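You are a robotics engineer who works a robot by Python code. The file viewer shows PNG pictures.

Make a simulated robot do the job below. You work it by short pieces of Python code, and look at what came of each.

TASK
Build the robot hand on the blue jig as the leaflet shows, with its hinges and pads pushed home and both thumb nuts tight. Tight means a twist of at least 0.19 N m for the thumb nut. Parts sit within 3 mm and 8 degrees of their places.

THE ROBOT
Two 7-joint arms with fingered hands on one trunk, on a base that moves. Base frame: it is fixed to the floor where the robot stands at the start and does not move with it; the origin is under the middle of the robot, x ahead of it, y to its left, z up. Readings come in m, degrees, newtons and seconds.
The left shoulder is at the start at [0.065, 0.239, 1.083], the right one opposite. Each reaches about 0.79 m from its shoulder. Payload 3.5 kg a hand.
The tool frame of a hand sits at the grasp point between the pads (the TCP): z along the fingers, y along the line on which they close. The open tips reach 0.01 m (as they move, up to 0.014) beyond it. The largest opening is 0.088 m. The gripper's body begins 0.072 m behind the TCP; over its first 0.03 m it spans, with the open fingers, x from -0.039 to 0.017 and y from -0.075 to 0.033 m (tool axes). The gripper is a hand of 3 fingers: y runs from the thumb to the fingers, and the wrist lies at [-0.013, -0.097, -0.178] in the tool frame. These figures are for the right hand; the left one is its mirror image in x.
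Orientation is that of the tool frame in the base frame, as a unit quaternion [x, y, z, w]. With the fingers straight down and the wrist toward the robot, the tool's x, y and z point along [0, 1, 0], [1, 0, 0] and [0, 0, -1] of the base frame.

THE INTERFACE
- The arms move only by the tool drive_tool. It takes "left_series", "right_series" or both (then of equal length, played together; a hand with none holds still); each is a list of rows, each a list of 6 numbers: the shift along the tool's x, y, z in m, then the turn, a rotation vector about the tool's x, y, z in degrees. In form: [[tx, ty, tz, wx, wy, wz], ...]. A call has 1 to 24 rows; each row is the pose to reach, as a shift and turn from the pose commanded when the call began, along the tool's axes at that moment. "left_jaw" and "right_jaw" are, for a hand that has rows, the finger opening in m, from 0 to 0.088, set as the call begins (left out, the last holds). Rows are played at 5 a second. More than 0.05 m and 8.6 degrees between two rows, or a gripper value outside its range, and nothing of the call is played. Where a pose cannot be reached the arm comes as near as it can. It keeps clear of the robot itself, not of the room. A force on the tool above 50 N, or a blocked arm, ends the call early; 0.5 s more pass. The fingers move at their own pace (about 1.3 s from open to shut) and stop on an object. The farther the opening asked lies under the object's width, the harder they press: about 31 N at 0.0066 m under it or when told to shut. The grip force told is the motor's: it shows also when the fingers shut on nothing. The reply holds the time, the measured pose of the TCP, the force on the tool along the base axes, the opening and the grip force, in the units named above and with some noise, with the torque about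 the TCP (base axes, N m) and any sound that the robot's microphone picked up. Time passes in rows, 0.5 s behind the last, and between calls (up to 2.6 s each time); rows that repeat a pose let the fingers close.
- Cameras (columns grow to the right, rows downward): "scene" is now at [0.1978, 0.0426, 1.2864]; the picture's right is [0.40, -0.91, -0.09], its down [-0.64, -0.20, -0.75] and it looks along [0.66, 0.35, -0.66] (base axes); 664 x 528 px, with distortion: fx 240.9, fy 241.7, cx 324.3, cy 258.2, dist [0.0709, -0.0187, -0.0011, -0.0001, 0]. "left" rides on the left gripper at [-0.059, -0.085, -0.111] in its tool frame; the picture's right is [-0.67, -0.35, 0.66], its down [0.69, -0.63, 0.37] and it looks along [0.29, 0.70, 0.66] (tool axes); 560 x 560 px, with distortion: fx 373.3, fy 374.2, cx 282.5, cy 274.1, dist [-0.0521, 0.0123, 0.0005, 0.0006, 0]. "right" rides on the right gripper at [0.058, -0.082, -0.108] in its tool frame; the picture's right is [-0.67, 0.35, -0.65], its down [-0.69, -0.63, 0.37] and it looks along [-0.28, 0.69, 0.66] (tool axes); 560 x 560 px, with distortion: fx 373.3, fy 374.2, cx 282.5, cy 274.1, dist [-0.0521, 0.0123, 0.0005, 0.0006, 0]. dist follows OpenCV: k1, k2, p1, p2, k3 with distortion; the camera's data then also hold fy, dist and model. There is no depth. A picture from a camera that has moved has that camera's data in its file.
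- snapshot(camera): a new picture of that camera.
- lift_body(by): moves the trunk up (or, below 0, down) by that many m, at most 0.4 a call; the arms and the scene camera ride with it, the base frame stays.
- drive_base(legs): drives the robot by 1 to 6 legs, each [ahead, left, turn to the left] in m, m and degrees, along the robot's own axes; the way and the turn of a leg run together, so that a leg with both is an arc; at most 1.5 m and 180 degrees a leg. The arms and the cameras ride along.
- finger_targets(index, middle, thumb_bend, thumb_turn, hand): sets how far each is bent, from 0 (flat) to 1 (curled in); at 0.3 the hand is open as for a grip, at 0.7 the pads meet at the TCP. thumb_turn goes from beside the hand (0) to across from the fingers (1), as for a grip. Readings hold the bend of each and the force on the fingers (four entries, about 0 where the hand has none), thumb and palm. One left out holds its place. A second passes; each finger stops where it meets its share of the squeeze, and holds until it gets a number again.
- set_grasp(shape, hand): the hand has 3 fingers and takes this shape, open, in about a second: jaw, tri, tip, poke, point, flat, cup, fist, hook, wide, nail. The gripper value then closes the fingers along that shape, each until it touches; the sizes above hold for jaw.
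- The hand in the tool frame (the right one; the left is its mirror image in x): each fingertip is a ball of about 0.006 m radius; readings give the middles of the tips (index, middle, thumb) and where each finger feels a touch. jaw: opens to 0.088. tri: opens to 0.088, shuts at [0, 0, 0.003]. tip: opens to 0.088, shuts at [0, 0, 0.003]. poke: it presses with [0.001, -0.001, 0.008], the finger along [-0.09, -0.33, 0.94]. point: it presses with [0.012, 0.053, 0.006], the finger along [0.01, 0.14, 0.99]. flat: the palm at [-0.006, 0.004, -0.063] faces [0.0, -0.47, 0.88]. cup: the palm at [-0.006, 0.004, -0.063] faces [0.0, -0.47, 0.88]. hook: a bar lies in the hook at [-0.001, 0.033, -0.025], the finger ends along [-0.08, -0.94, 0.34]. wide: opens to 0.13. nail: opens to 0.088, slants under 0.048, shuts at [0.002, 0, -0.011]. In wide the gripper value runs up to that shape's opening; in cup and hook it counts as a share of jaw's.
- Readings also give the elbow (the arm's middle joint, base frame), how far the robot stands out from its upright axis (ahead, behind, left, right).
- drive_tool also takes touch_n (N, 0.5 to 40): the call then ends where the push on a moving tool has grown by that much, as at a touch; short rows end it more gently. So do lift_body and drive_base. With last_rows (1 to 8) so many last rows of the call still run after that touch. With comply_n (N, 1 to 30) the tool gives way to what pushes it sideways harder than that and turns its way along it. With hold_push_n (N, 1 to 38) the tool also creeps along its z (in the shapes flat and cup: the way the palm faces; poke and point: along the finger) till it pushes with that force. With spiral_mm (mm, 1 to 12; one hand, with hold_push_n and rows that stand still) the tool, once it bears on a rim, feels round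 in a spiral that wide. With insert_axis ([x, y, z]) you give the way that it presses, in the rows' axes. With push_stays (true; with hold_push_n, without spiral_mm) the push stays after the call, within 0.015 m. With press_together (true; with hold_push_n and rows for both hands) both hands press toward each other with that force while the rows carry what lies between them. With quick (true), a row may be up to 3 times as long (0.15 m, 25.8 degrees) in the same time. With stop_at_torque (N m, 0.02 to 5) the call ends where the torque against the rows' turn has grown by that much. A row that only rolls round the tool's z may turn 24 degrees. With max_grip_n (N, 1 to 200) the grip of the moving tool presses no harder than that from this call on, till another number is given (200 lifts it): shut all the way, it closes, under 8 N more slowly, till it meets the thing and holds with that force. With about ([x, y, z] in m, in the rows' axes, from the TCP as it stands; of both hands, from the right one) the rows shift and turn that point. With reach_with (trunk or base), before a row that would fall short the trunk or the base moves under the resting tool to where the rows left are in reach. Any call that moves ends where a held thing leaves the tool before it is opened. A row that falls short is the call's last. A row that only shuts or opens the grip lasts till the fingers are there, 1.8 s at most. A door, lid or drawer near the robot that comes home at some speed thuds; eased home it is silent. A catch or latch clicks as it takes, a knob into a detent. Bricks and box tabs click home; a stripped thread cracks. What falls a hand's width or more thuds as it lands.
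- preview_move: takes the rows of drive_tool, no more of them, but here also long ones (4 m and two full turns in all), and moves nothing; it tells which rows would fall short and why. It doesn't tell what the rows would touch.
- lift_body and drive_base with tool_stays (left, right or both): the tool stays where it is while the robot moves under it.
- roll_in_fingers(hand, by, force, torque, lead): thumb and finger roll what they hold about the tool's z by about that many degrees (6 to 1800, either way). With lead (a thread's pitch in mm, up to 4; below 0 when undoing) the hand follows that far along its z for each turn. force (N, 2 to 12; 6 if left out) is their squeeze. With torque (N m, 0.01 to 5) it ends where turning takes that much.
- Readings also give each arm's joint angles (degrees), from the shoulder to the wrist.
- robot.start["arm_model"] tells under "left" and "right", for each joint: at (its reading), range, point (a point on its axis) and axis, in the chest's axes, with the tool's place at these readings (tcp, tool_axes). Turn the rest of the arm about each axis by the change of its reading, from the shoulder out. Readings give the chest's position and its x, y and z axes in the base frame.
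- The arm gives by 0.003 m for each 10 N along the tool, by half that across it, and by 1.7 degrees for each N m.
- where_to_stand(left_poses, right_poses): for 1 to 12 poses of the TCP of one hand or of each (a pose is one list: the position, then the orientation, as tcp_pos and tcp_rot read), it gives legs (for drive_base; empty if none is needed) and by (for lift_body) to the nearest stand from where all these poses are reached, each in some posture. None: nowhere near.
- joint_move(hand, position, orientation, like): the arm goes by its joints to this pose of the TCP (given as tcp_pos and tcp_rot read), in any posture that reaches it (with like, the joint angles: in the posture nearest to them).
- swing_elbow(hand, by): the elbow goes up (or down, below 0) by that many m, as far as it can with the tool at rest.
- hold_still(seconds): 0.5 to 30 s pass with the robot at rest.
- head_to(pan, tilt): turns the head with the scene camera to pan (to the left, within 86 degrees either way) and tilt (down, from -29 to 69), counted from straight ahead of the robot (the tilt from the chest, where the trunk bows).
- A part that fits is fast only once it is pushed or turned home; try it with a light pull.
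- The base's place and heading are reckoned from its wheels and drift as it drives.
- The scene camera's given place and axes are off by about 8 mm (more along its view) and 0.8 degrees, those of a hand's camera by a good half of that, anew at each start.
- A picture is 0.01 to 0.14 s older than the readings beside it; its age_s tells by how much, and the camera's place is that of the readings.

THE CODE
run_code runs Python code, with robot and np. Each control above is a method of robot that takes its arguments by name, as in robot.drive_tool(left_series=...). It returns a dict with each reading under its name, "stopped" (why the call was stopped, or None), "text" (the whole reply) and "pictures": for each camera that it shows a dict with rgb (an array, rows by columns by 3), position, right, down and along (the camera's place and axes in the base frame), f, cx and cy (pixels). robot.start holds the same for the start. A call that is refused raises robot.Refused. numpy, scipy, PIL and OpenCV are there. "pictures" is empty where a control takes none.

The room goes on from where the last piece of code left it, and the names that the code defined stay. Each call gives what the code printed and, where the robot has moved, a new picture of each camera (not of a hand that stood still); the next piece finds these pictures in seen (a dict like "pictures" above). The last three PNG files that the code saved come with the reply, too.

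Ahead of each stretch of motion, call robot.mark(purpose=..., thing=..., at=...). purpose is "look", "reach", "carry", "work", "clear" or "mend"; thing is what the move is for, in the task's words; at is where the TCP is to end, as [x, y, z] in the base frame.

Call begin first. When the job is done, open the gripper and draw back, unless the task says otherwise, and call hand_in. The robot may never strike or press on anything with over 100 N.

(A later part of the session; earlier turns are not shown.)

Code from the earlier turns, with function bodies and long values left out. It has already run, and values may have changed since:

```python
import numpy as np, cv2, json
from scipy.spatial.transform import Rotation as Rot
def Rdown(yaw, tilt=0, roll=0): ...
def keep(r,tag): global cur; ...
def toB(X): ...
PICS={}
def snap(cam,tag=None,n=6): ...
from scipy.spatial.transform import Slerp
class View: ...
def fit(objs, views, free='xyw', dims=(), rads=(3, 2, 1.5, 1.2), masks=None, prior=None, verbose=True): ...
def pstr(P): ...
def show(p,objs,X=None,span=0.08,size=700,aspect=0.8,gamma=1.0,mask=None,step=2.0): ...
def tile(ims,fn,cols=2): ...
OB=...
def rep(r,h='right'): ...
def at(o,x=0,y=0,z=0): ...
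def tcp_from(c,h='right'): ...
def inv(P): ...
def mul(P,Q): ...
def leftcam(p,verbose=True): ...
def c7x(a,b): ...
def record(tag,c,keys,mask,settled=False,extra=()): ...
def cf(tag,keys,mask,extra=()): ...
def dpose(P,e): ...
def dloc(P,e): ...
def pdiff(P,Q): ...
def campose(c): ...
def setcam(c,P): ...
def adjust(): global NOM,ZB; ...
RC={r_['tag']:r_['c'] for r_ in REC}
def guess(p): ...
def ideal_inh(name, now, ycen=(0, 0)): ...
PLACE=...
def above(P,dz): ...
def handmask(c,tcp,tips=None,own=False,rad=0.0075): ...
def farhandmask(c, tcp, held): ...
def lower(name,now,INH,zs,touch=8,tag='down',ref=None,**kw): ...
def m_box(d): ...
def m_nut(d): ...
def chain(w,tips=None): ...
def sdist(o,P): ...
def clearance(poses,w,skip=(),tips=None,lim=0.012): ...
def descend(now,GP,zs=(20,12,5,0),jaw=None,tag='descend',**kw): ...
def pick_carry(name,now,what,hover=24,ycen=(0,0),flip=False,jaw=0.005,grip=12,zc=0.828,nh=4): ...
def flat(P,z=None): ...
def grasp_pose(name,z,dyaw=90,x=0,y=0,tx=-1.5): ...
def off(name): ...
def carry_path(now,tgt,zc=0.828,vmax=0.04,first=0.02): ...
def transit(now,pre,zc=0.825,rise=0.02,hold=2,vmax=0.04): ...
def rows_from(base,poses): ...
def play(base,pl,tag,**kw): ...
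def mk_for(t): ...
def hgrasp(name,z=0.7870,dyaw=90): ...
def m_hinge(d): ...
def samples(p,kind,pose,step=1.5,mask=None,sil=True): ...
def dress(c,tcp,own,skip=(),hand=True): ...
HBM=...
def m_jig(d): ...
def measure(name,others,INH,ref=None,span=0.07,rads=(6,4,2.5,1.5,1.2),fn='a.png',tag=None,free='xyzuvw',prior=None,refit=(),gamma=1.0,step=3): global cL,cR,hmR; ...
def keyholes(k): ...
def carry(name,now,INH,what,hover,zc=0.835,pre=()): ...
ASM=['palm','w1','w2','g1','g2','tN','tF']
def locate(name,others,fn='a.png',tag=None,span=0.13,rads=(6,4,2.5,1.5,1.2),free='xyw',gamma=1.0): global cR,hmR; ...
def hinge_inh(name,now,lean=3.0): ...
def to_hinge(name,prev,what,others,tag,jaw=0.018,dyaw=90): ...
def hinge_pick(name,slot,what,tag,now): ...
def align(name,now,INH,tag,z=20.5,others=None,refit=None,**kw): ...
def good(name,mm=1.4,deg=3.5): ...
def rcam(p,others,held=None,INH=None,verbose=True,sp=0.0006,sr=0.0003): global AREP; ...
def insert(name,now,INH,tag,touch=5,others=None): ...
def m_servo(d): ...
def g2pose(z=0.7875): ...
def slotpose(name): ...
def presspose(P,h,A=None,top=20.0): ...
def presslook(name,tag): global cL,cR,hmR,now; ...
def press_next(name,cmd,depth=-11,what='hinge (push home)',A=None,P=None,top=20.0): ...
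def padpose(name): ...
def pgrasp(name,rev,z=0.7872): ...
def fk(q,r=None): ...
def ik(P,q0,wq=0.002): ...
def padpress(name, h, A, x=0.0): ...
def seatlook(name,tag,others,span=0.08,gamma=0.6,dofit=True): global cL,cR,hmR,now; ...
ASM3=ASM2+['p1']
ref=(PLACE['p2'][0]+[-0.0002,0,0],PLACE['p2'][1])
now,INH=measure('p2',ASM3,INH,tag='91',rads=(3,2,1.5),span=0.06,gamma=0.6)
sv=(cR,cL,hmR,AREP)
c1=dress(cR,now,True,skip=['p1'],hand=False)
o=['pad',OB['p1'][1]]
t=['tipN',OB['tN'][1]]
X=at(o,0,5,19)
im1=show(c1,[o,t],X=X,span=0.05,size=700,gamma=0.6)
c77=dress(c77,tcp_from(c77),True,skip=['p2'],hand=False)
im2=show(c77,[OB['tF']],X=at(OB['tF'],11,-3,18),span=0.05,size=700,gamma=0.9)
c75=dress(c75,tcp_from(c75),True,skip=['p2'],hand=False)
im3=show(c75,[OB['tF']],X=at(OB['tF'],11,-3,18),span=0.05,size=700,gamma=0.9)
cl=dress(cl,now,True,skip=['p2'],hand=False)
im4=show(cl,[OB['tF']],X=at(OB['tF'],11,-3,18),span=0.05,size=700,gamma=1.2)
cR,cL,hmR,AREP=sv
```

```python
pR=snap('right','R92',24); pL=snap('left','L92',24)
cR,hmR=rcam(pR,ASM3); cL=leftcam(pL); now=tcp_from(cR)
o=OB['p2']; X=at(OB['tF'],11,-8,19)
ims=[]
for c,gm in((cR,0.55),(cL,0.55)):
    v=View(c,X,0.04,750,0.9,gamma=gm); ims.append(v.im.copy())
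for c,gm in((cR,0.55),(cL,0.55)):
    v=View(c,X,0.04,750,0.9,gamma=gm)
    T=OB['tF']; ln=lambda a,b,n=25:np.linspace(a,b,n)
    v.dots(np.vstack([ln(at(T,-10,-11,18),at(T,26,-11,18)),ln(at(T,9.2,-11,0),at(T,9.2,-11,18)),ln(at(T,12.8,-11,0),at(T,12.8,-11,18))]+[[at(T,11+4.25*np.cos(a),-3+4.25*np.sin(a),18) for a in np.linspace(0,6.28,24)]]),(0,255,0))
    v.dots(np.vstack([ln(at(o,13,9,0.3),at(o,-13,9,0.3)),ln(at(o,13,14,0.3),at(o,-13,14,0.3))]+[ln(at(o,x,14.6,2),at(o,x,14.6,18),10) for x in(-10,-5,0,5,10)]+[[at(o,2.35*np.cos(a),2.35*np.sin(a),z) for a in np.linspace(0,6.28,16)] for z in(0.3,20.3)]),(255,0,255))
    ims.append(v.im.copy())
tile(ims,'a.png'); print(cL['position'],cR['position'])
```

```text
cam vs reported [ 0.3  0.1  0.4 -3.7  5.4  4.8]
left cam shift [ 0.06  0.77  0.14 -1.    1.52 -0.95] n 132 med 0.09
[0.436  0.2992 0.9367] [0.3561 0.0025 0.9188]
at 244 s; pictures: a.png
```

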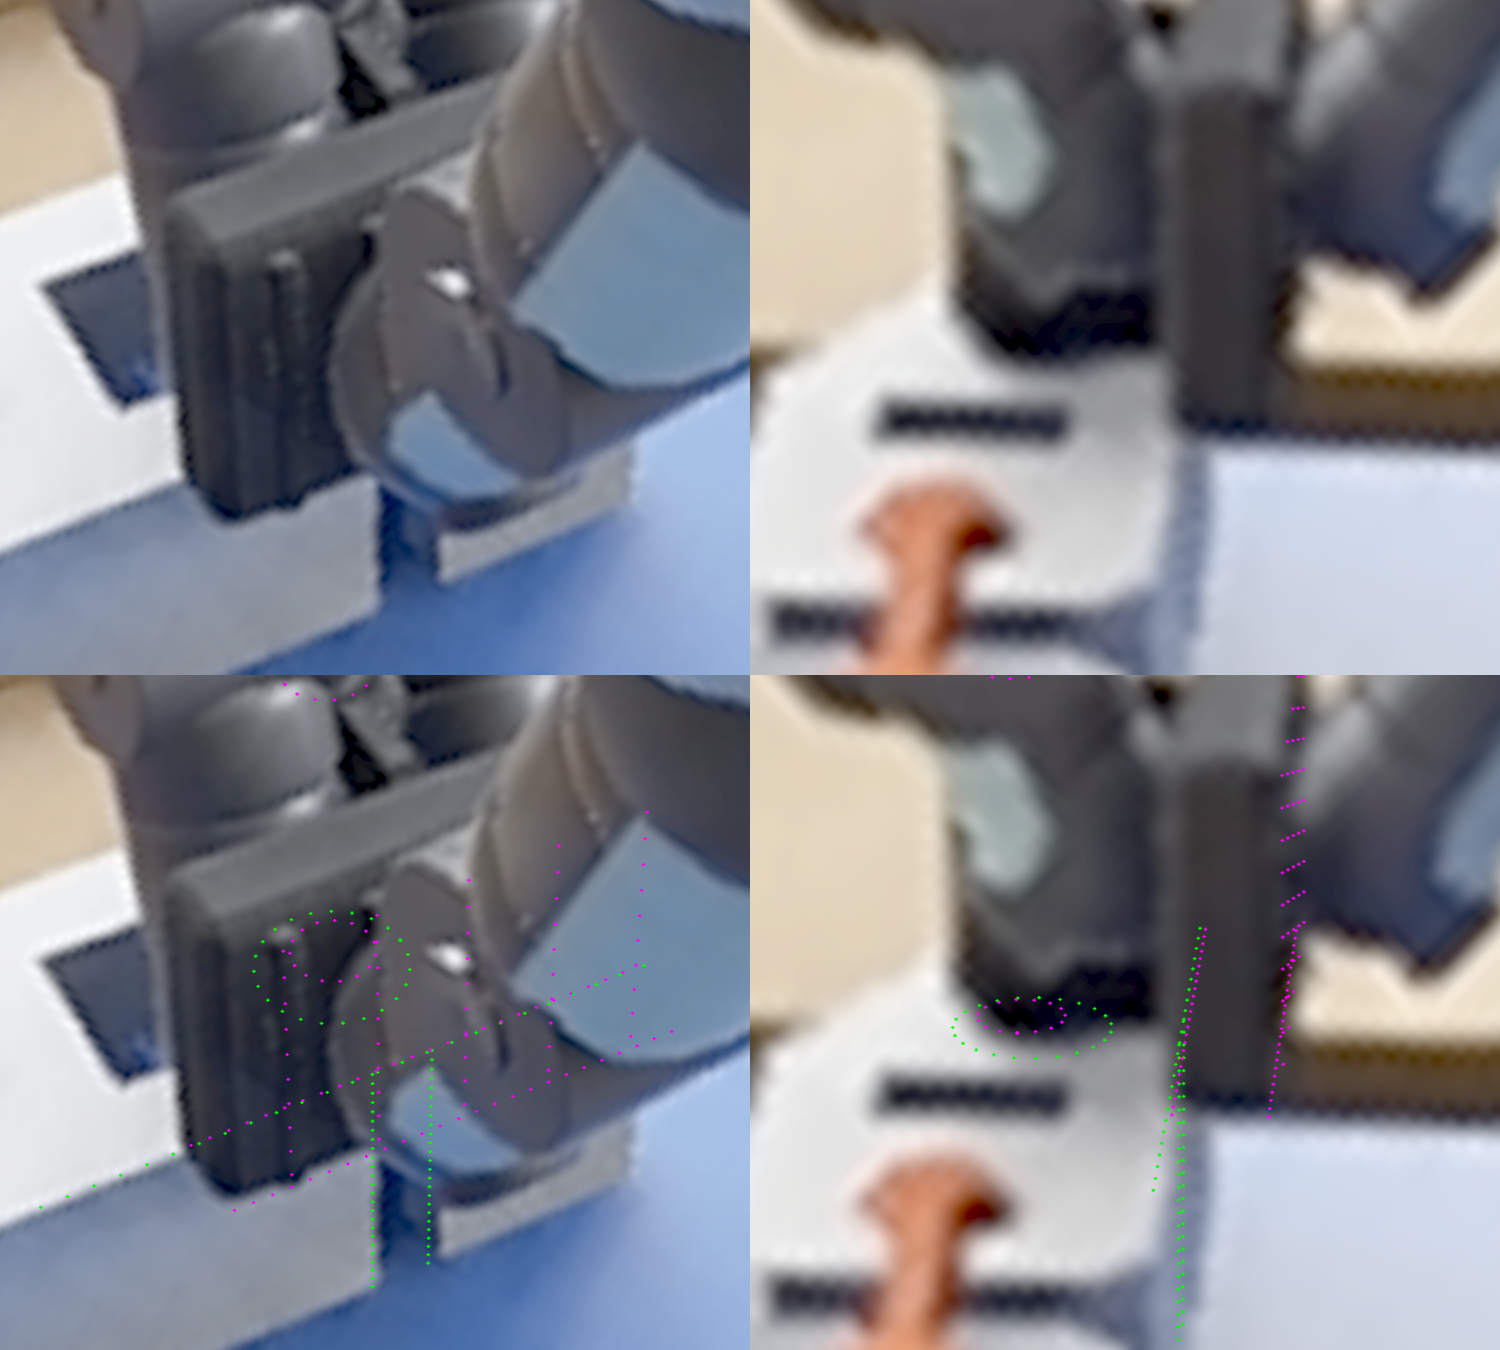

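```python
ref=(PLACE['p2'][0]+[-0.0005,-0.0002,0],PLACE['p2'][1])
P=OB['p2'][1]; pl=[above(now,1.6),mul(above(ref,19.9),inv(INH))]
r=play(now,pl,'ease p2')
now,INH=measure('p2',ASM3,INH,tag='93',rads=(3,2,1.5),span=0.06,gamma=0.6)
```

```text
t 244.9 stop: None | tcp [452.7 -55.  806.7] yaw -3.92 lean [7.19 5.65] F [ 0.2  0.1 -0.5] M [ 0.   -0.04  0.  ] w 0.0048 grip 1.3 
   ff [6.8, 6.3, 0.0, 0.0, 0.9, 0.0] tips [[4.4, 7.2, 2.9], [-9.8, 7.9, 2.5], [-0.3, -9.4, 2.2]] q [61.2, 39.8, -79.2, 117.7, 44.5, -101.3, 133.0]
   extra {'right_touch': [[0.0035, 0.0091, 0.0033], [-0.0058, 0.01, 0.0024], [-0.0003, -0.003, 0.0024]], "right joints allow a turn about the tool's z of": [60.0, -240.0]}
cam vs reported [-0.6  0.8 -0.7 -1.7  3.6  4. ]
pad [466.39 -55.73 791.51] yaw 89.06 lean(x,y) [-1.03 -0.5 ] sd [0.12 0.16 0.19 0.47 0.4  0.45] [(61, 0.16), (38, 0.47)]
OFF its place (W axes): [-0.23 -0.74 20.03] yaw -0.76 lean(x,y) [-1.03 -0.5 ] | tcp [455.7 -53.2 806.2]
   in tool [-3.5  9.  15.6]
at 245 s; pictures: scene, a.png
```

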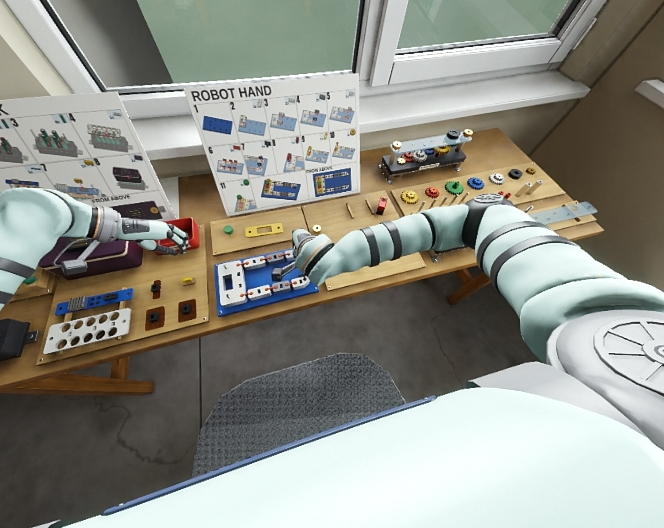

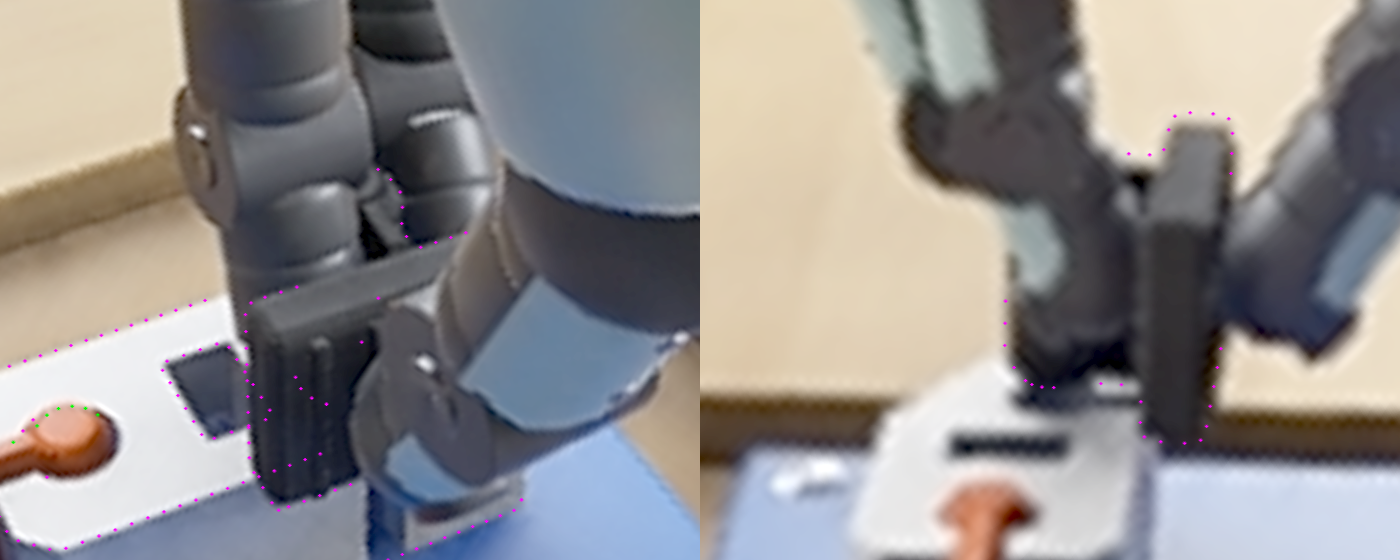

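```python
sh=np.array([-0.0004,0.0002,0]); pl=[(now[0]+sh+[0,0,-d*1e-3],now[1]) for d in (0.8,2.2,3.7,5.2,6.7)]
r=play(now,pl,'insert p2',touch_n=4.5)
now,INH=measure('p2',ASM3,INH,tag='94',rads=(3,2,1.5),span=0.06,gamma=0.6)
```

```text
t 246.4 stop: None | tcp [452.7 -54.7 800.5] yaw -3.92 lean [7.19 5.65] F [ 0.3 -0.9  1.7] M [ 0.01 -0.02 -0.01] w 0.0041 grip 1.2 
   ff [4.0, 6.9, 0.0, 0.1, 0.9, 0.1] tips [[5.1, 7.8, 4.0], [-9.4, 7.2, 2.8], [-0.3, -9.4, 2.2]] q [60.6, 39.2, -79.6, 116.7, 43.4, -100.7, 132.9]
   extra {'right_touch': [[0.0039, 0.0081, 0.0006], [-0.0081, 0.0073, 0.0038], [0.0002, -0.0043, 0.0026]], "right joints allow a turn about the tool's z of": [60.0, -240.0]}
cam vs reported [ 0.9 -0.3 -0.2  2.   5.8  4. ]
pad [465.68 -54.06 784.84] yaw 89.92 lean(x,y) [-0.51 -0.17] sd [0.18 0.18 0.24 0.46 0.36 0.47] [(63, 0.13), (29, 0.49)]
OFF its place (W axes): [-0.94  0.93 13.35] yaw 0.10 lean(x,y) [-0.51 -0.17] | tcp [455.4 -51.7 799.5]
   in tool [-3.3  8.6 15.5]
at 246 s; pictures: scene, right, a.png
```

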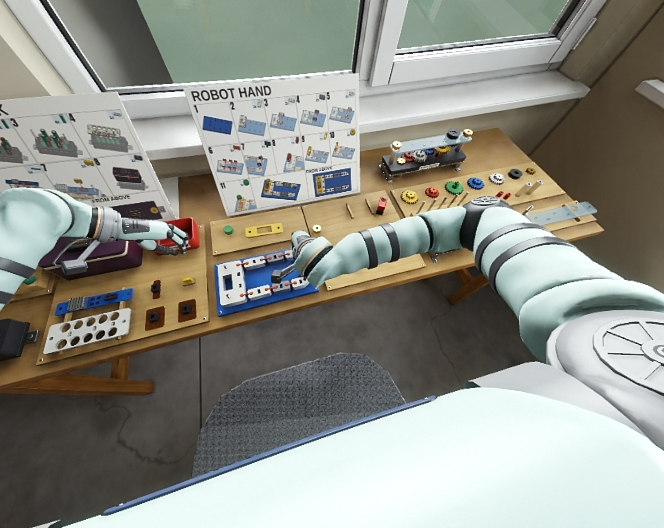

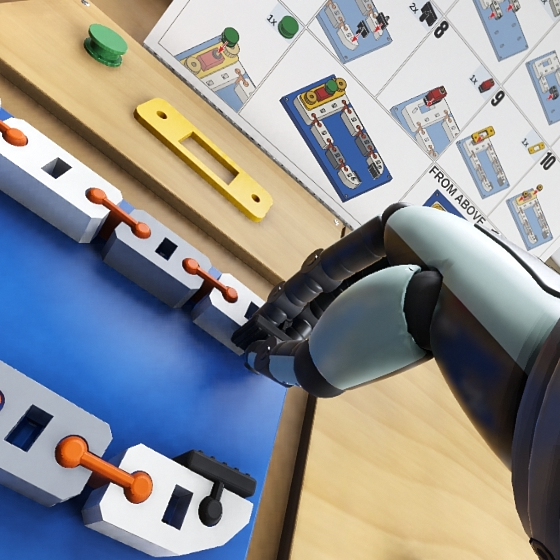

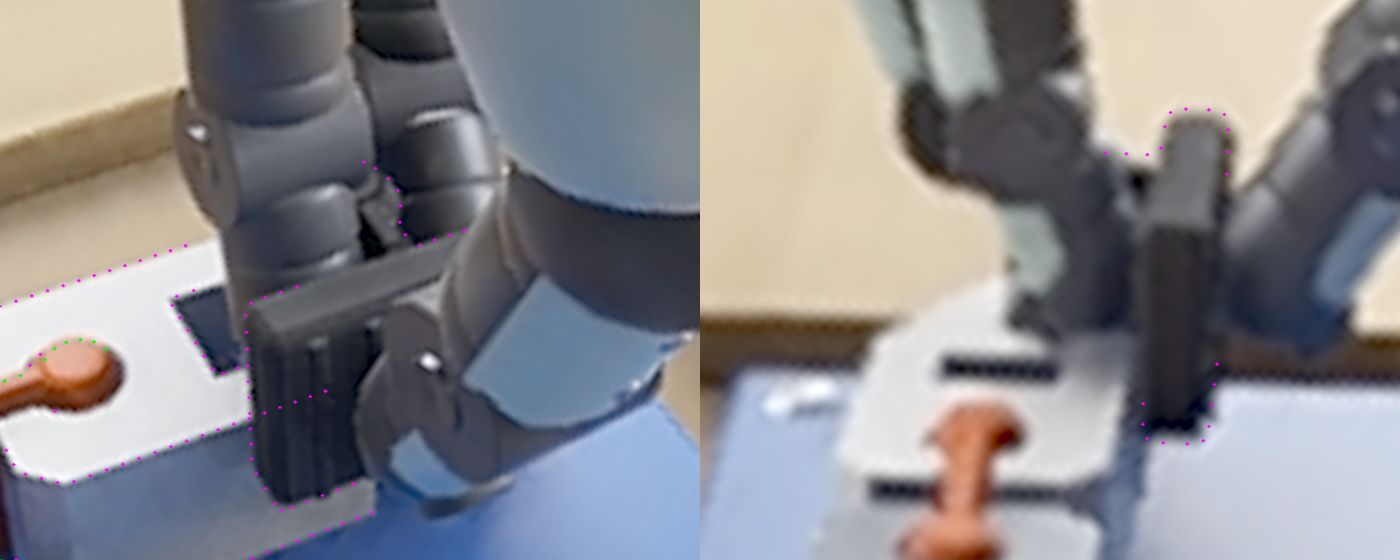

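```python
print(cur['right_bend'])
r=play(now,[(now[0]+[0.0003,-0.0010,-0.0020],now[1])],'deeper p2')
robot.mark(purpose='clear',thing='second black pad',at=list(toB(now[0]+[0,0,0.013])))
r=keep(robot.finger_targets(index=0.56,hand='right'),'index out'); rep(r); print(r['right_bend'])
now,INH=measure('p2',ASM3,INH,tag='95',rads=(5,3,2,1.5),span=0.06,gamma=0.6)
```

```text
[0.69, 0.69, 0.67, 1.0]
t 247.1 stop: None | tcp [452.6 -54.2 798.8] yaw -3.86 lean [7.43 5.69] F [0.2 0.7 6. ] M [-0.09 -0.05  0.02] w 0.0054 grip 2.0 
   ff [6.6, 12.7, 0.0, 0.0, 0.4, 0.0] tips [[5.2, 7.0, 2.9], [-9.4, 7.2, 2.8], [-0.3, -9.6, 1.8]] q [60.5, 39.3, -79.7, 116.7, 43.0, -100.4, 132.7]
   extra {'right_touch': [[0.003, 0.0097, 0.0025], [-0.0096, 0.0069, 0.0063], [0.0003, -0.0048, 0.0032]], "right joints allow a turn about the tool's z of": [70.0, -250.0]}
t 248.0 stop: None | tcp [452.2 -54.6 800.5] yaw -4.02 lean [7.35 5.62] F [-1.6  1.1  6.4] M [-0.04  0.01  0.01] w 0.0033 grip 14.3 
   ff [9.7, 17.8, 0.0, 0.0, 0.7, 0.0] tips [[5.2, 8.9, 1.9], [-8.8, 8.4, 2.8], [-0.2, -8.4, 2.1]] q [60.5, 39.3, -79.7, 116.7, 43.0, -100.5, 132.7]
   extra {'left_mean force': [-0.12, -0.05, -0.05], 'right_mean force': [-0.37, 0.37, 6.31], 'right_touch': [[0.0015, 0.0118, 0.0048], [-0.0085, 0.0091, 0.0059], [-0.0002, -0.003, 0.003]]}
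[0.68, 0.69, 0.67, 1.0]
cam vs reported [ 1.5 -0.5 -0.7  4.6  6.7  5.6]
pad [467.56 -54.95 785.61] yaw 88.24 lean(x,y) [-7.07  1.82] sd [0.14 0.19 0.15 0.54 0.45 0.52] [(54, 0.2), (25, 0.22)]
OFF its place (W axes): [ 0.94  0.03 14.12] yaw -1.38 lean(x,y) [-7.07  1.82] | tcp [454.9 -52.2 798.7]
   in tool [-3.5 11.2 14.2]
at 248 s; pictures: scene, a.png
```

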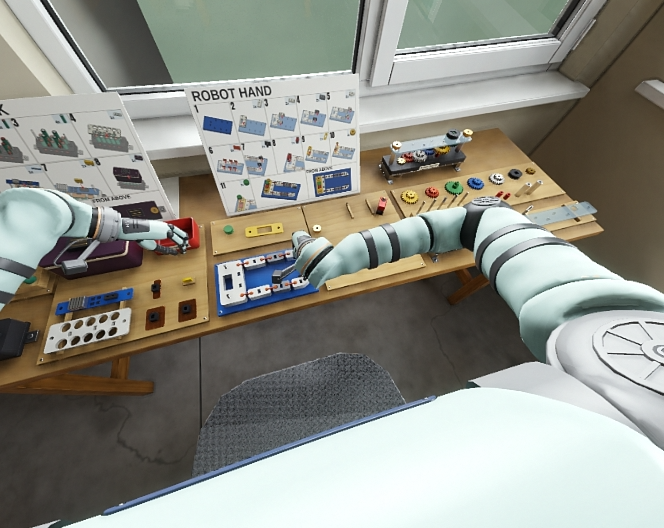

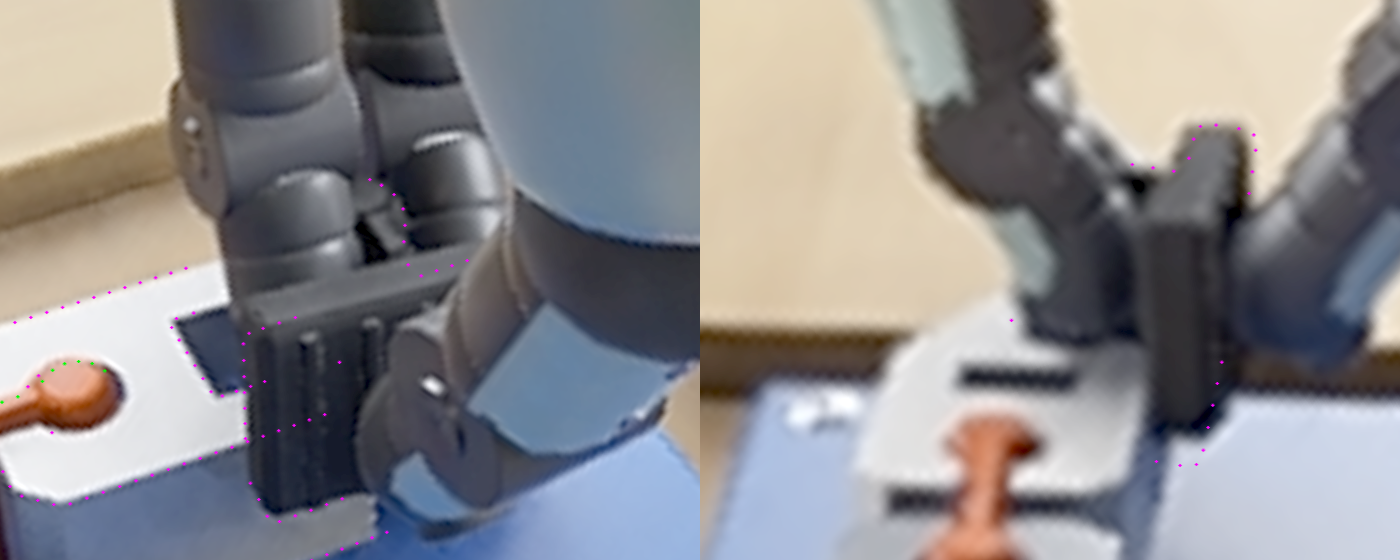

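```python
o=OB['p2']; best=[]
for yw in(-3,-7):
    o[1]=(PLACE['p2'][0]+[0,0,0.0125],Rot.from_euler('z',yw,degrees=True).as_matrix()@PLACE['p2'][1])
    fit([o],[cR,cL],'xyzuvw',masks=[HBM,None],rads=(3,2,1.5,1.2),prior={'x':0.7,'y':0.7,'u':3,'v':3})
    print(pstr((o[1][0]-PLACE['p2'][0],o[1][1]@PLACE['p2'][1].T)))
tile([show(cR,[o,OB['tF']],span=0.05,size=700,mask=HBM,gamma=0.55),show(cL,[o,OB['tF']],span=0.05,size=700,gamma=0.55)],'a.png')
print(cur['text'])
```

```text
pad [465.74 -54.85 784.12] yaw 85.91 lean(x,y) [ 3.6 -1.9] sd [0.19 0.22 0.2  0.49 0.51 0.6 ] [(66, 0.17), (25, 0.41)]
[-0.88  0.13 12.64] yaw -3.80 lean(x,y) [ 3.6 -1.9]
pad [465.97 -55.09 784.09] yaw 85.37 lean(x,y) [ 3.18 -1.54] sd [0.16 0.18 0.18 0.44 0.5  0.53] [(68, 0.21), (27, 0.47)]
[-0.65 -0.1  12.6 ] yaw -4.37 lean(x,y) [ 3.18 -1.54]
time: 248.0
left_tcp_pos: [0.4974, 0.757, 0.844]
left_tcp_rot: [0.981, 0.183, 0.012, 0.069]
left_wrist_force: [0.7, -1.0, 1.2]
left_mean force: [-0.12, -0.05, -0.05]
left_wrist_torque: [0.0, -0.01, 0.01]
left_width: 0.0048
left_grip_force: 0.1
left_shape: jaw
left_bend: [0.68, 0.68, 0.68, 1.0]
left_finger forces: [0.1, 0.1, 0.0, 0.0, 0.0, 0.0]
left_fingertips: [[-0.0042, 0.0079, 0.0024], [0.0087, 0.0078, 0.0034], [0.0001, -0.0094, 0.0014]]
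left_joint angles: [39.7, 51.9, -29.0, 89.0, 120.5, -81.9, -36.0]
left_elbow: [0.1838, 0.9254, 0.998]
right_tcp_pos: [0.5104, 0.4874, 0.8005]
right_tcp_rot: [0.645, 0.76, 0.081, -0.001]
right_wrist_force: [-1.8, 0.7, 6.4]
right_mean force: [-0.37, 0.37, 6.31]
right_wrist_torque: [-0.04, 0.0, 0.01]
right_width: 0.0033
right_grip_force: 14.3
right_shape: fingers
right_bend: [0.68, 0.69, 0.67, 1.0]
right_finger forces: [9.7, 17.8, 0.0, 0.0, 0.7, 0.0]
right_fingertips: [[0.0052, 0.0089, 0.0019], [-0.0088, 0.0084, 0.0028], [-0.0002, -0.0084, 0.0021]]
right_touch: [[0.0015, 0.0118, 0.0048], [-0.0085, 0.0091, 0.0059], [-0.0002, -0.003, 0.003]]
right_joint angles: [60.5, 39.3, -79.7, 116.7, 43.0, -100.5, 132.7]
right_elbow: [0.4376, 0.1559, 1.0127]
trunk travel left (down, up): [-0.227, 0.228]
robot x, y, heading: [0.0575, 0.4387, 13.0]
stands out: [0.551, 0.233, 0.523, 0.421]
chest position: [0.073, 0.4431, 1.1493]
chest axes: [[0.9649, 0.2223, -0.1398], [-0.2247, 0.9744, -0.0009], [0.136, 0.0322, 0.9902]]
head pan, tilt: [-15.1, 51.9]
at 248 s; pictures: a.png
```

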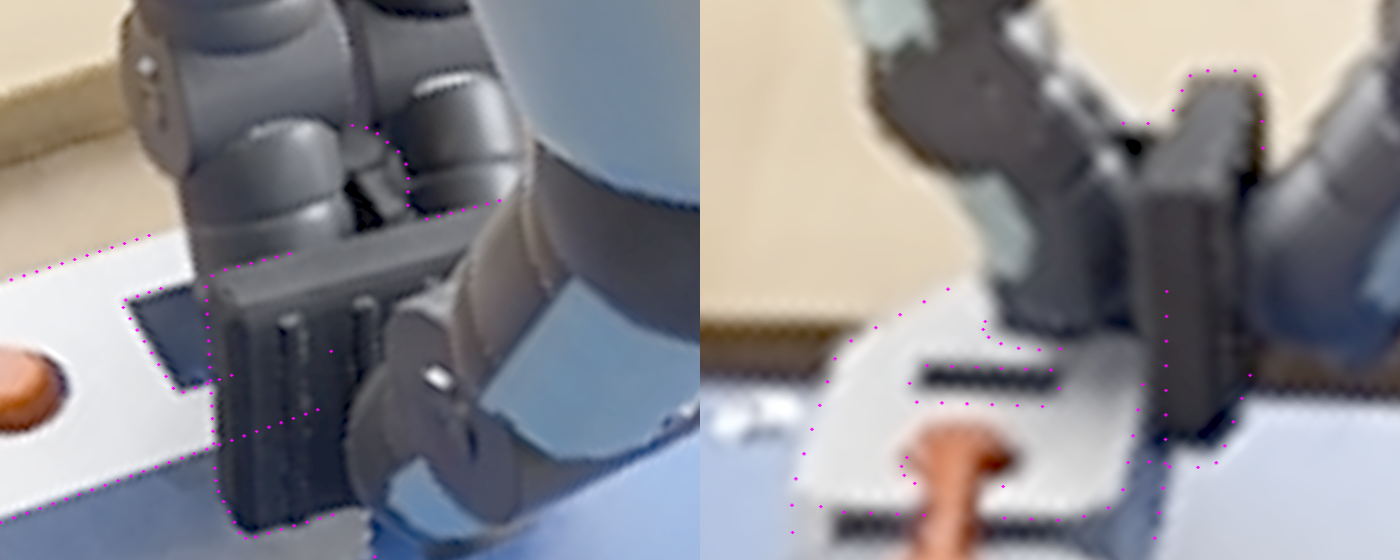

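```python
robot.mark(purpose='mend',thing='second black pad (free its bead from the fingers)',at=list(toB(now[0])))
r=keep(robot.drive_tool(right_series=[[0.0005,0,0,0,0,0]],max_grip_n=200),'limit'); rep(r); print(r['right_bend'],r['right_shape'])
if r['right_bend'][0]>0.64:
    r=keep(robot.finger_targets(index=0.56,hand='right'),'index out'); rep(r); print(r['right_bend'])
pR=snap('right','R96',10); pL=snap('left','L96',10); cR,hmR=rcam(pR,ASM3); cL=leftcam(pL); now=tcp_from(cR)
X=at(OB['tF'],11,-8,21)
tile([View(c,X,0.06,700,0.9,gamma=0.55).im for c in(cR,cL)],'a.png')
```

```text
t 248.9 stop: None | tcp [453.  -54.3 798.9] yaw -4.02 lean [7.35 5.62] F [-0.1 -0.9  6.3] M [-0.08 -0.01 -0.02] w 0.0191 grip 4.6 
   ff [0.0, 8.5, 0.0, 0.0, 1.2, 0.0] tips [[5.5, 25.4, 1.9], [-8.8, 6.3, 3.1], [0.3, -9.6, 1.6]] q [60.5, 39.3, -79.7, 116.6, 43.0, -100.4, 132.7]
   extra {'right_touch': [None, [-0.0109, 0.0048, 0.0069], [0.0005, -0.0028, 0.0023]], "right joints allow a turn about the tool's z of": [70.0, -250.0]}
[0.54, 0.7, 0.67, 1.0] fingers
cam vs reported [1.2 1.2 0.9 1.7 6.9 5.7]
left cam shift [-0.18  0.62  0.17 -0.87  1.23 -0.93] n 136 med 0.10
at 249 s; pictures: scene, right, a.png
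```

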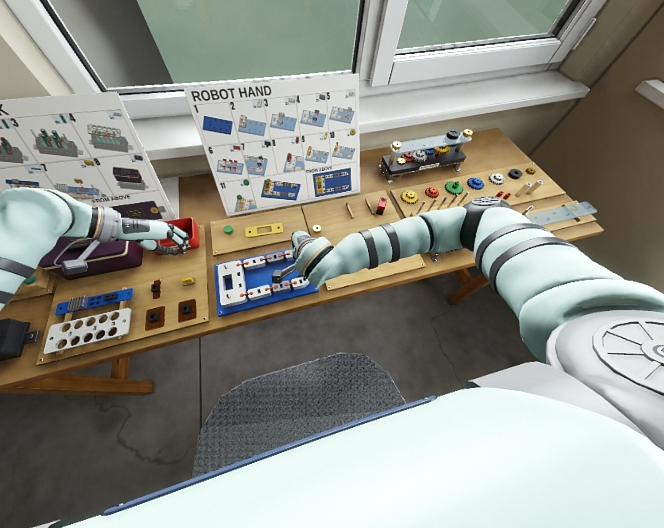

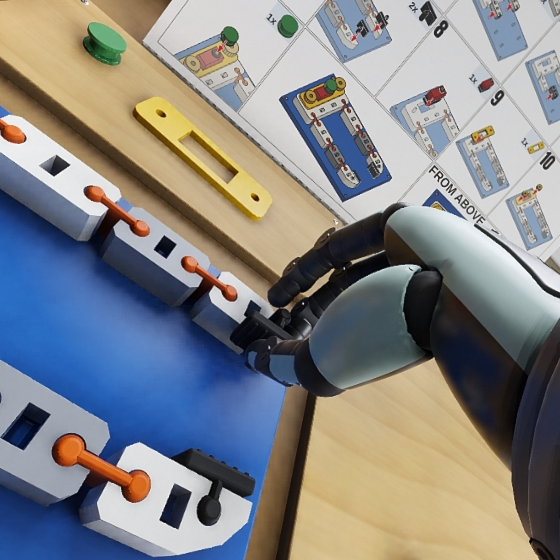

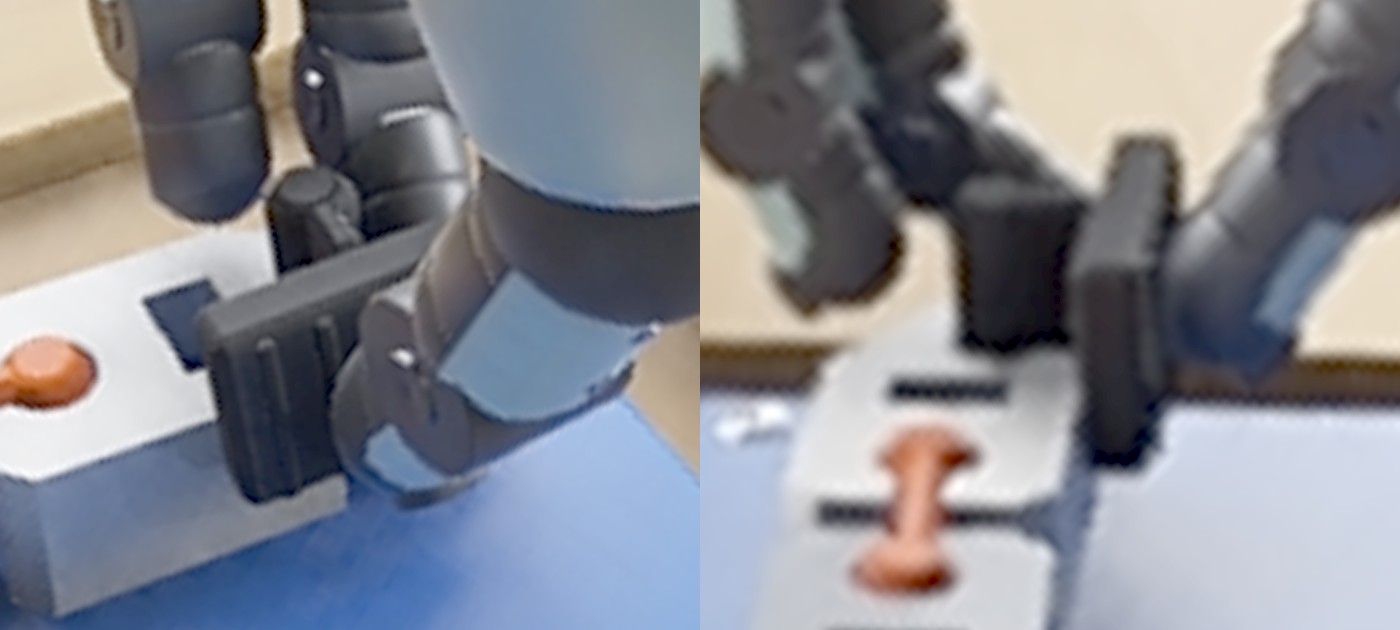

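```python
now=(now[0],AREP); cmd=(now[0]+[0,0,-0.0015],now[1])
n2=(now[0]+[0,-0.0032,0.0004],now[1])
r=play(cmd,[n2],'off the bead'); print(r['right_bend'])
pR=snap('right','R97',10); pL=snap('left','L97',10); cR,hmR=rcam(pR,ASM3); cL=leftcam(pL); now=tcp_from(cR); print(pstr(now))
tile([View(c,X,0.06,700,0.9,gamma=0.55).im for c in(cR,cL)],'a.png')
```

```text
t 249.4 stop: None | tcp [454.1 -57.2 798.3] yaw -3.85 lean [7.18 5.65] F [-1.2  0.3  3.3] M [-0.07  0.02 -0.02] w 0.0159 grip 2.3 
   ff [0.0, 4.2, 0.0, 0.0, 1.2, 0.1] tips [[4.9, 21.7, 2.5], [-9.2, 7.9, 2.6], [0.3, -9.6, 1.6]] q [60.6, 39.8, -79.5, 116.8, 43.1, -100.0, 132.4]
   extra {'right_touch': [None, [-0.0108, 0.0046, 0.0065], [0.0007, -0.0044, 0.003]], "right joints allow a turn about the tool's z of": [70.0, -250.0]}
[0.56, 0.69, 0.67, 1.0]
cam vs reported [ 0.5 -0.8  0.6  4.7  7.8  6. ]
left cam shift [-0.15  1.    0.23 -1.09  1.55 -0.75] n 137 med 0.09
[456.46 -54.51 799.04] yaw 87.08 lean(x,y) [6.79 5.93]
at 250 s; pictures: scene, right, a.png
```

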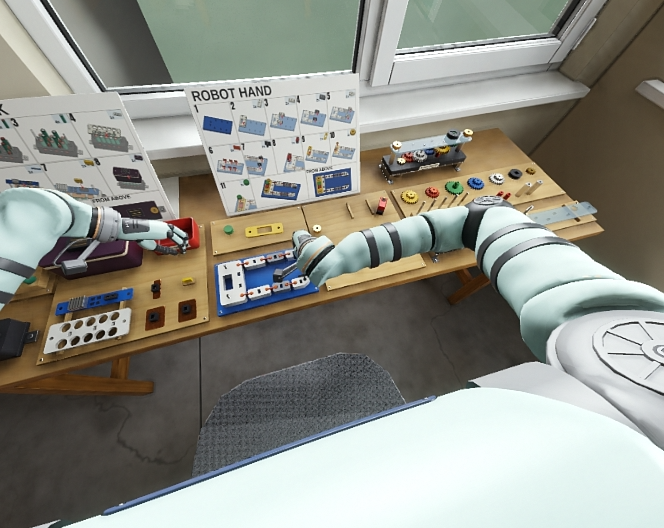

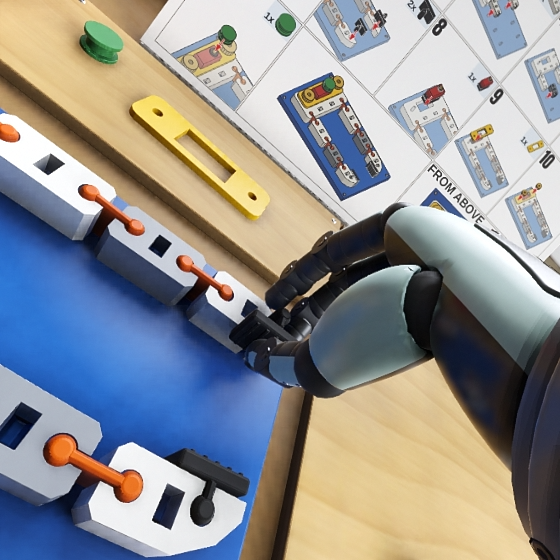

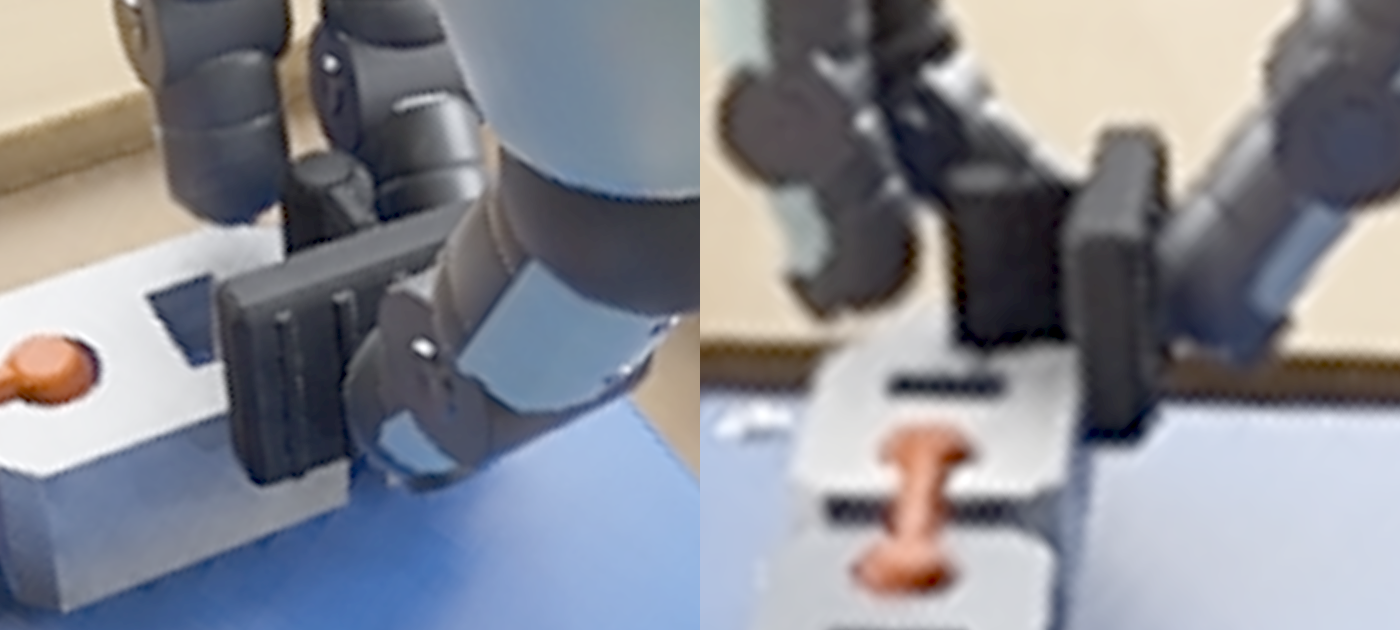

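```python
robot.mark(purpose='clear',thing='second black pad',at=list(toB(now[0]+[0,0,0.013])))
r=keep(robot.finger_targets(thumb_bend=0.57,hand='right'),'thumb out'); rep(r); print(r['right_bend'])
pR=snap('right','R98',10); pL=snap('left','L98',10); cR,hmR=rcam(pR,ASM3); cL=leftcam(pL); now=tcp_from(cR); print(pstr(now))
tile([View(c,X,0.06,700,0.9,gamma=0.55).im for c in(cR,cL)],'a.png')
```

```text
t 250.8 stop: None | tcp [454.2 -57.8 798. ] yaw -3.85 lean [7.18 5.65] F [-0.2 -0.1  1.4] M [-0.01  0.   -0.02] w 0.0259 grip 1.2 
   ff [0.0, 2.2, 0.0, 0.0, 0.0, 0.0] tips [[4.8, 20.3, 3.5], [-9.6, 7.2, 2.8], [-0.8, -19.0, 2.1]] q [60.5, 39.8, -79.6, 116.8, 43.1, -100.0, 132.4]
   extra {'left_mean force': [-0.2, -0.15, -0.23], 'right_mean force': [-0.52, 0.58, 2.27], 'right_touch': [None, [-0.0131, 0.005, 0.0089], None]}
[0.56, 0.69, 0.58, 1.0]
cam vs reported [ 0.  -0.2  0.6  0.1  4.9  6. ]
left cam shift [-0.16  0.88  0.21 -0.95  1.44 -0.81] n 137 med 0.10
[456.58 -54.96 799.18] yaw 87.06 lean(x,y) [6.96 5.62]
at 251 s; pictures: scene, right, a.png
```

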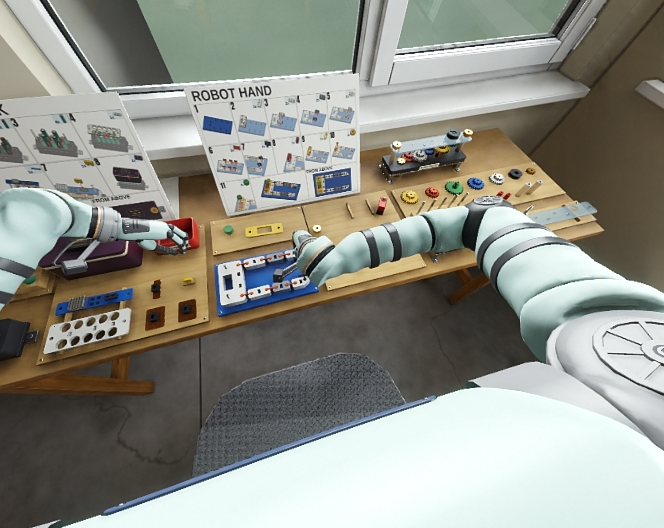

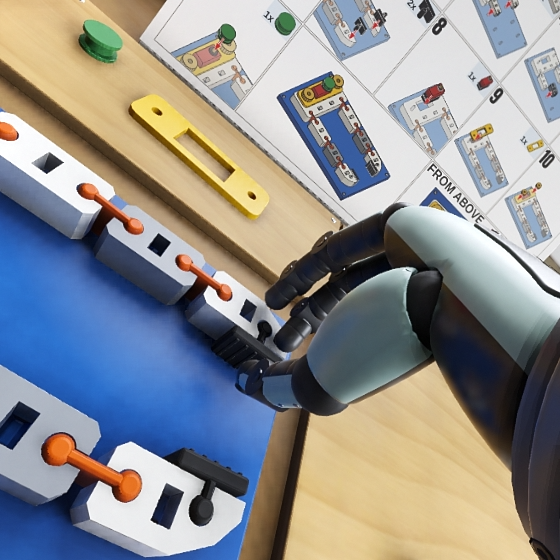

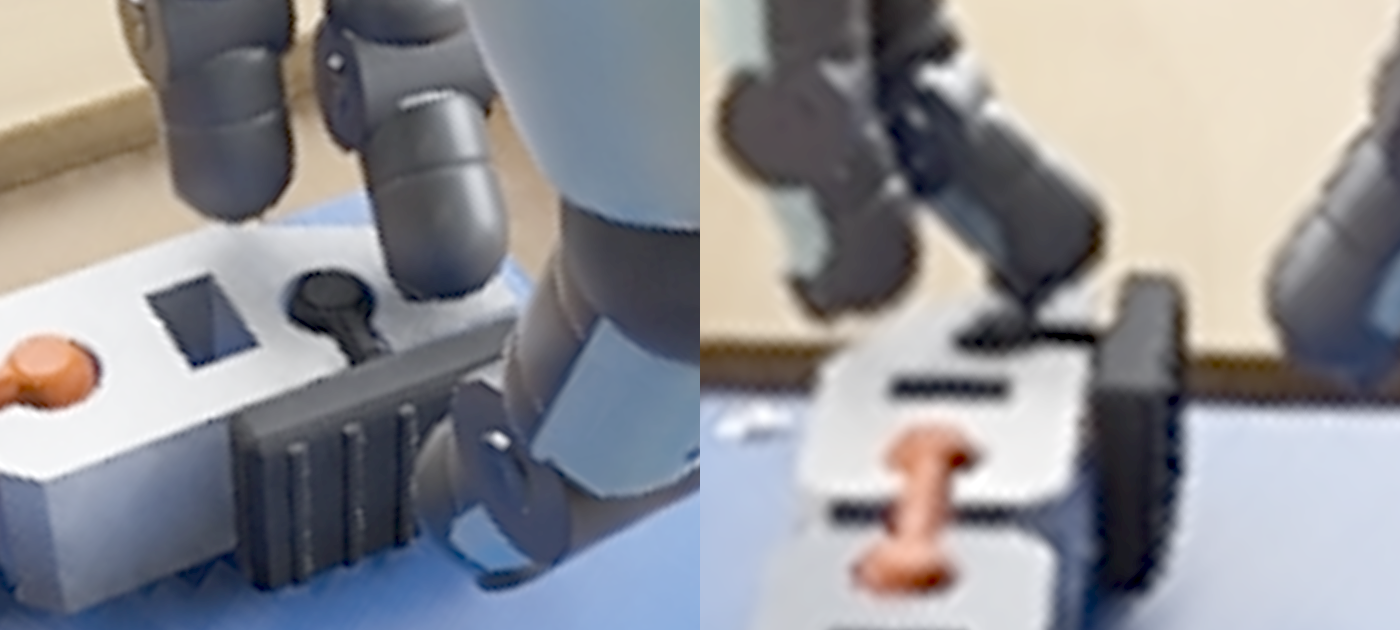

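```python
OB['p2'][1]=PLACE['p2']; now=(now[0],AREP); cmd=(now[0]+[0,0,-0.0007],now[1])
AP2=Rdown(0,-2,-3)
def pp2(h): return presspose((at(['pad',PLACE['p2']],0,11.8),PLACE['p2'][1]),h,AP2)
sl=Slerp([0,1],Rot.from_matrix([now[1],AP2]))
robot.mark(purpose='work',thing='second black pad (push home)',at=list(toB(pp2(0)[0])))
pl=[(now[0]+[0,0,0.009],sl(0.2).as_matrix()),(pp2(11)[0],sl(0.65).as_matrix())]+[pp2(h) for h in (9,6,3,0,-4,-8,-10.5)]
r=play(cmd,pl,'press p2',right_jaw=0.0,max_grip_n=20); cmd=pl[-1]; print(r['right_shape'])
tile(presslook('p2','99'),'a.png')
tch=[t for t in r.get('right_touch',[]) if t]; 
if tch: print('touch in pad frame',((np.array(tch)@now[1].T+now[0]-PLACE['p2'][0])@PLACE['p2'][1]*1000).round(1))
```

```text
t 252.9 stop: None | tcp [453.5 -55.1 800.2] yaw 0.29 lean [-1.34 -2.54] F [ 4.5 -0.5 25.1] M [ 0.14 -0.03 -0.04] w 0.0 grip 20.2 
   ff [37.0, 0.0, 0.0, 0.0, 0.0, 0.0] tips [[5.2, -2.3, 2.3], [-8.0, 0.2, 2.3], [-1.4, -1.1, 1.6]] q [66.2, 37.1, -79.2, 111.6, 58.7, -102.7, 123.6]
   extra {'right_touch': [[0.0057, -0.001, 0.0048], None, None], "right joints allow a turn about the tool's z of": [40.0, -70.0]}
wide
cam vs reported [ 0.6 -0.3  1.1 -1.   4.3  4.7]
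tcp [456.3 -52.9 799.8] tips in part frame [[7.1, 12.8, 25.9], [-6.1, 10.1, 26.4], [0.5, 11.5, 26.8]]
touch in pad frame [[ 7.5 11.6 23.3]]
at 253 s; pictures: scene, right, a.png
```

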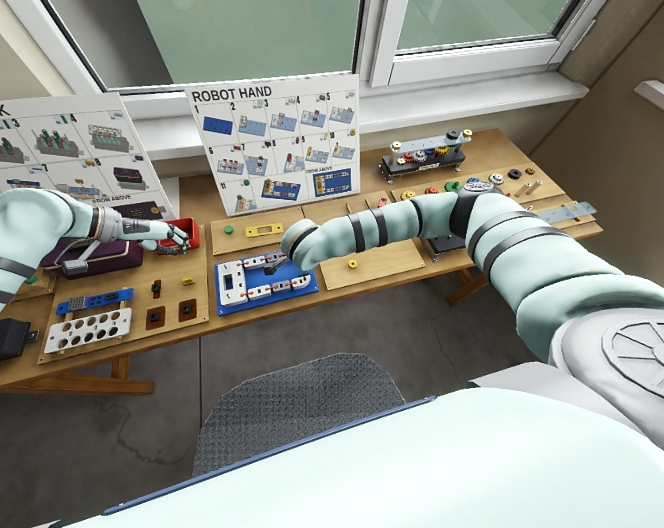

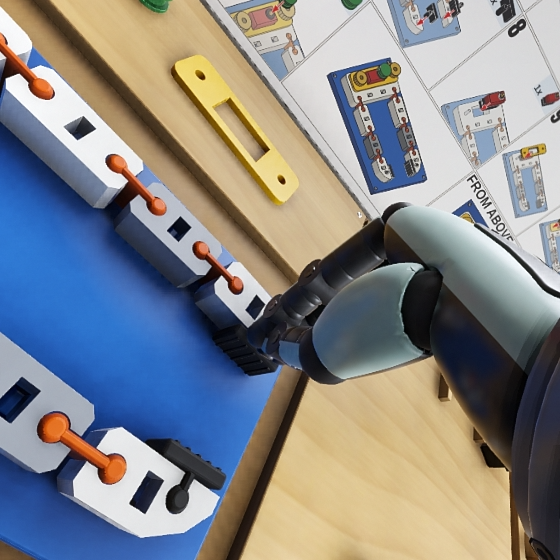

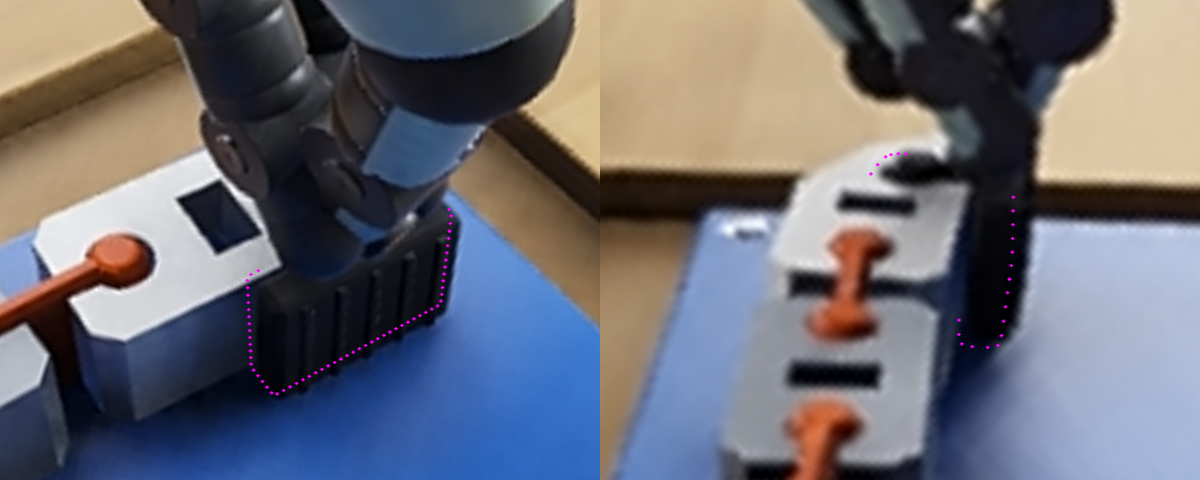

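```python
cmd=(np.r_[now[0][:2],cmd[0][2]],AP2); now_press=now
o=OB['servo']; ks=['R14','R15','R57','R58','R63','R64','R78','R79','R85','R86']
ims=[View(RC[k],o[1][0]+[0,0,0.02],0.085,380,1.0,gamma=0.6).im for k in ks]
tile(ims,'a.png',cols=4); print([(k,(RC[k]['position']-o[1][0]).round(3)) for k in ks])
```

```text
[('R14', array([-0.066, -0.01 ,  0.163])), ('R15', array([-0.062, -0.014,  0.133])), ('R57', array([-0.109, -0.051,  0.156])), ('R58', array([-0.107, -0.048,  0.137])), ('R63', array([-0.059,  0.065,  0.152])), ('R64', array([-0.056,  0.065,  0.13 ])), ('R78', array([-0.04 ,  0.191,  0.157])), ('R79', array([-0.038,  0.194,  0.137])), ('R85', array([-0.119,  0.097,  0.159])), ('R86', array([-0.116,  0.097,  0.135]))]
at 253 s; pictures: a.png
```

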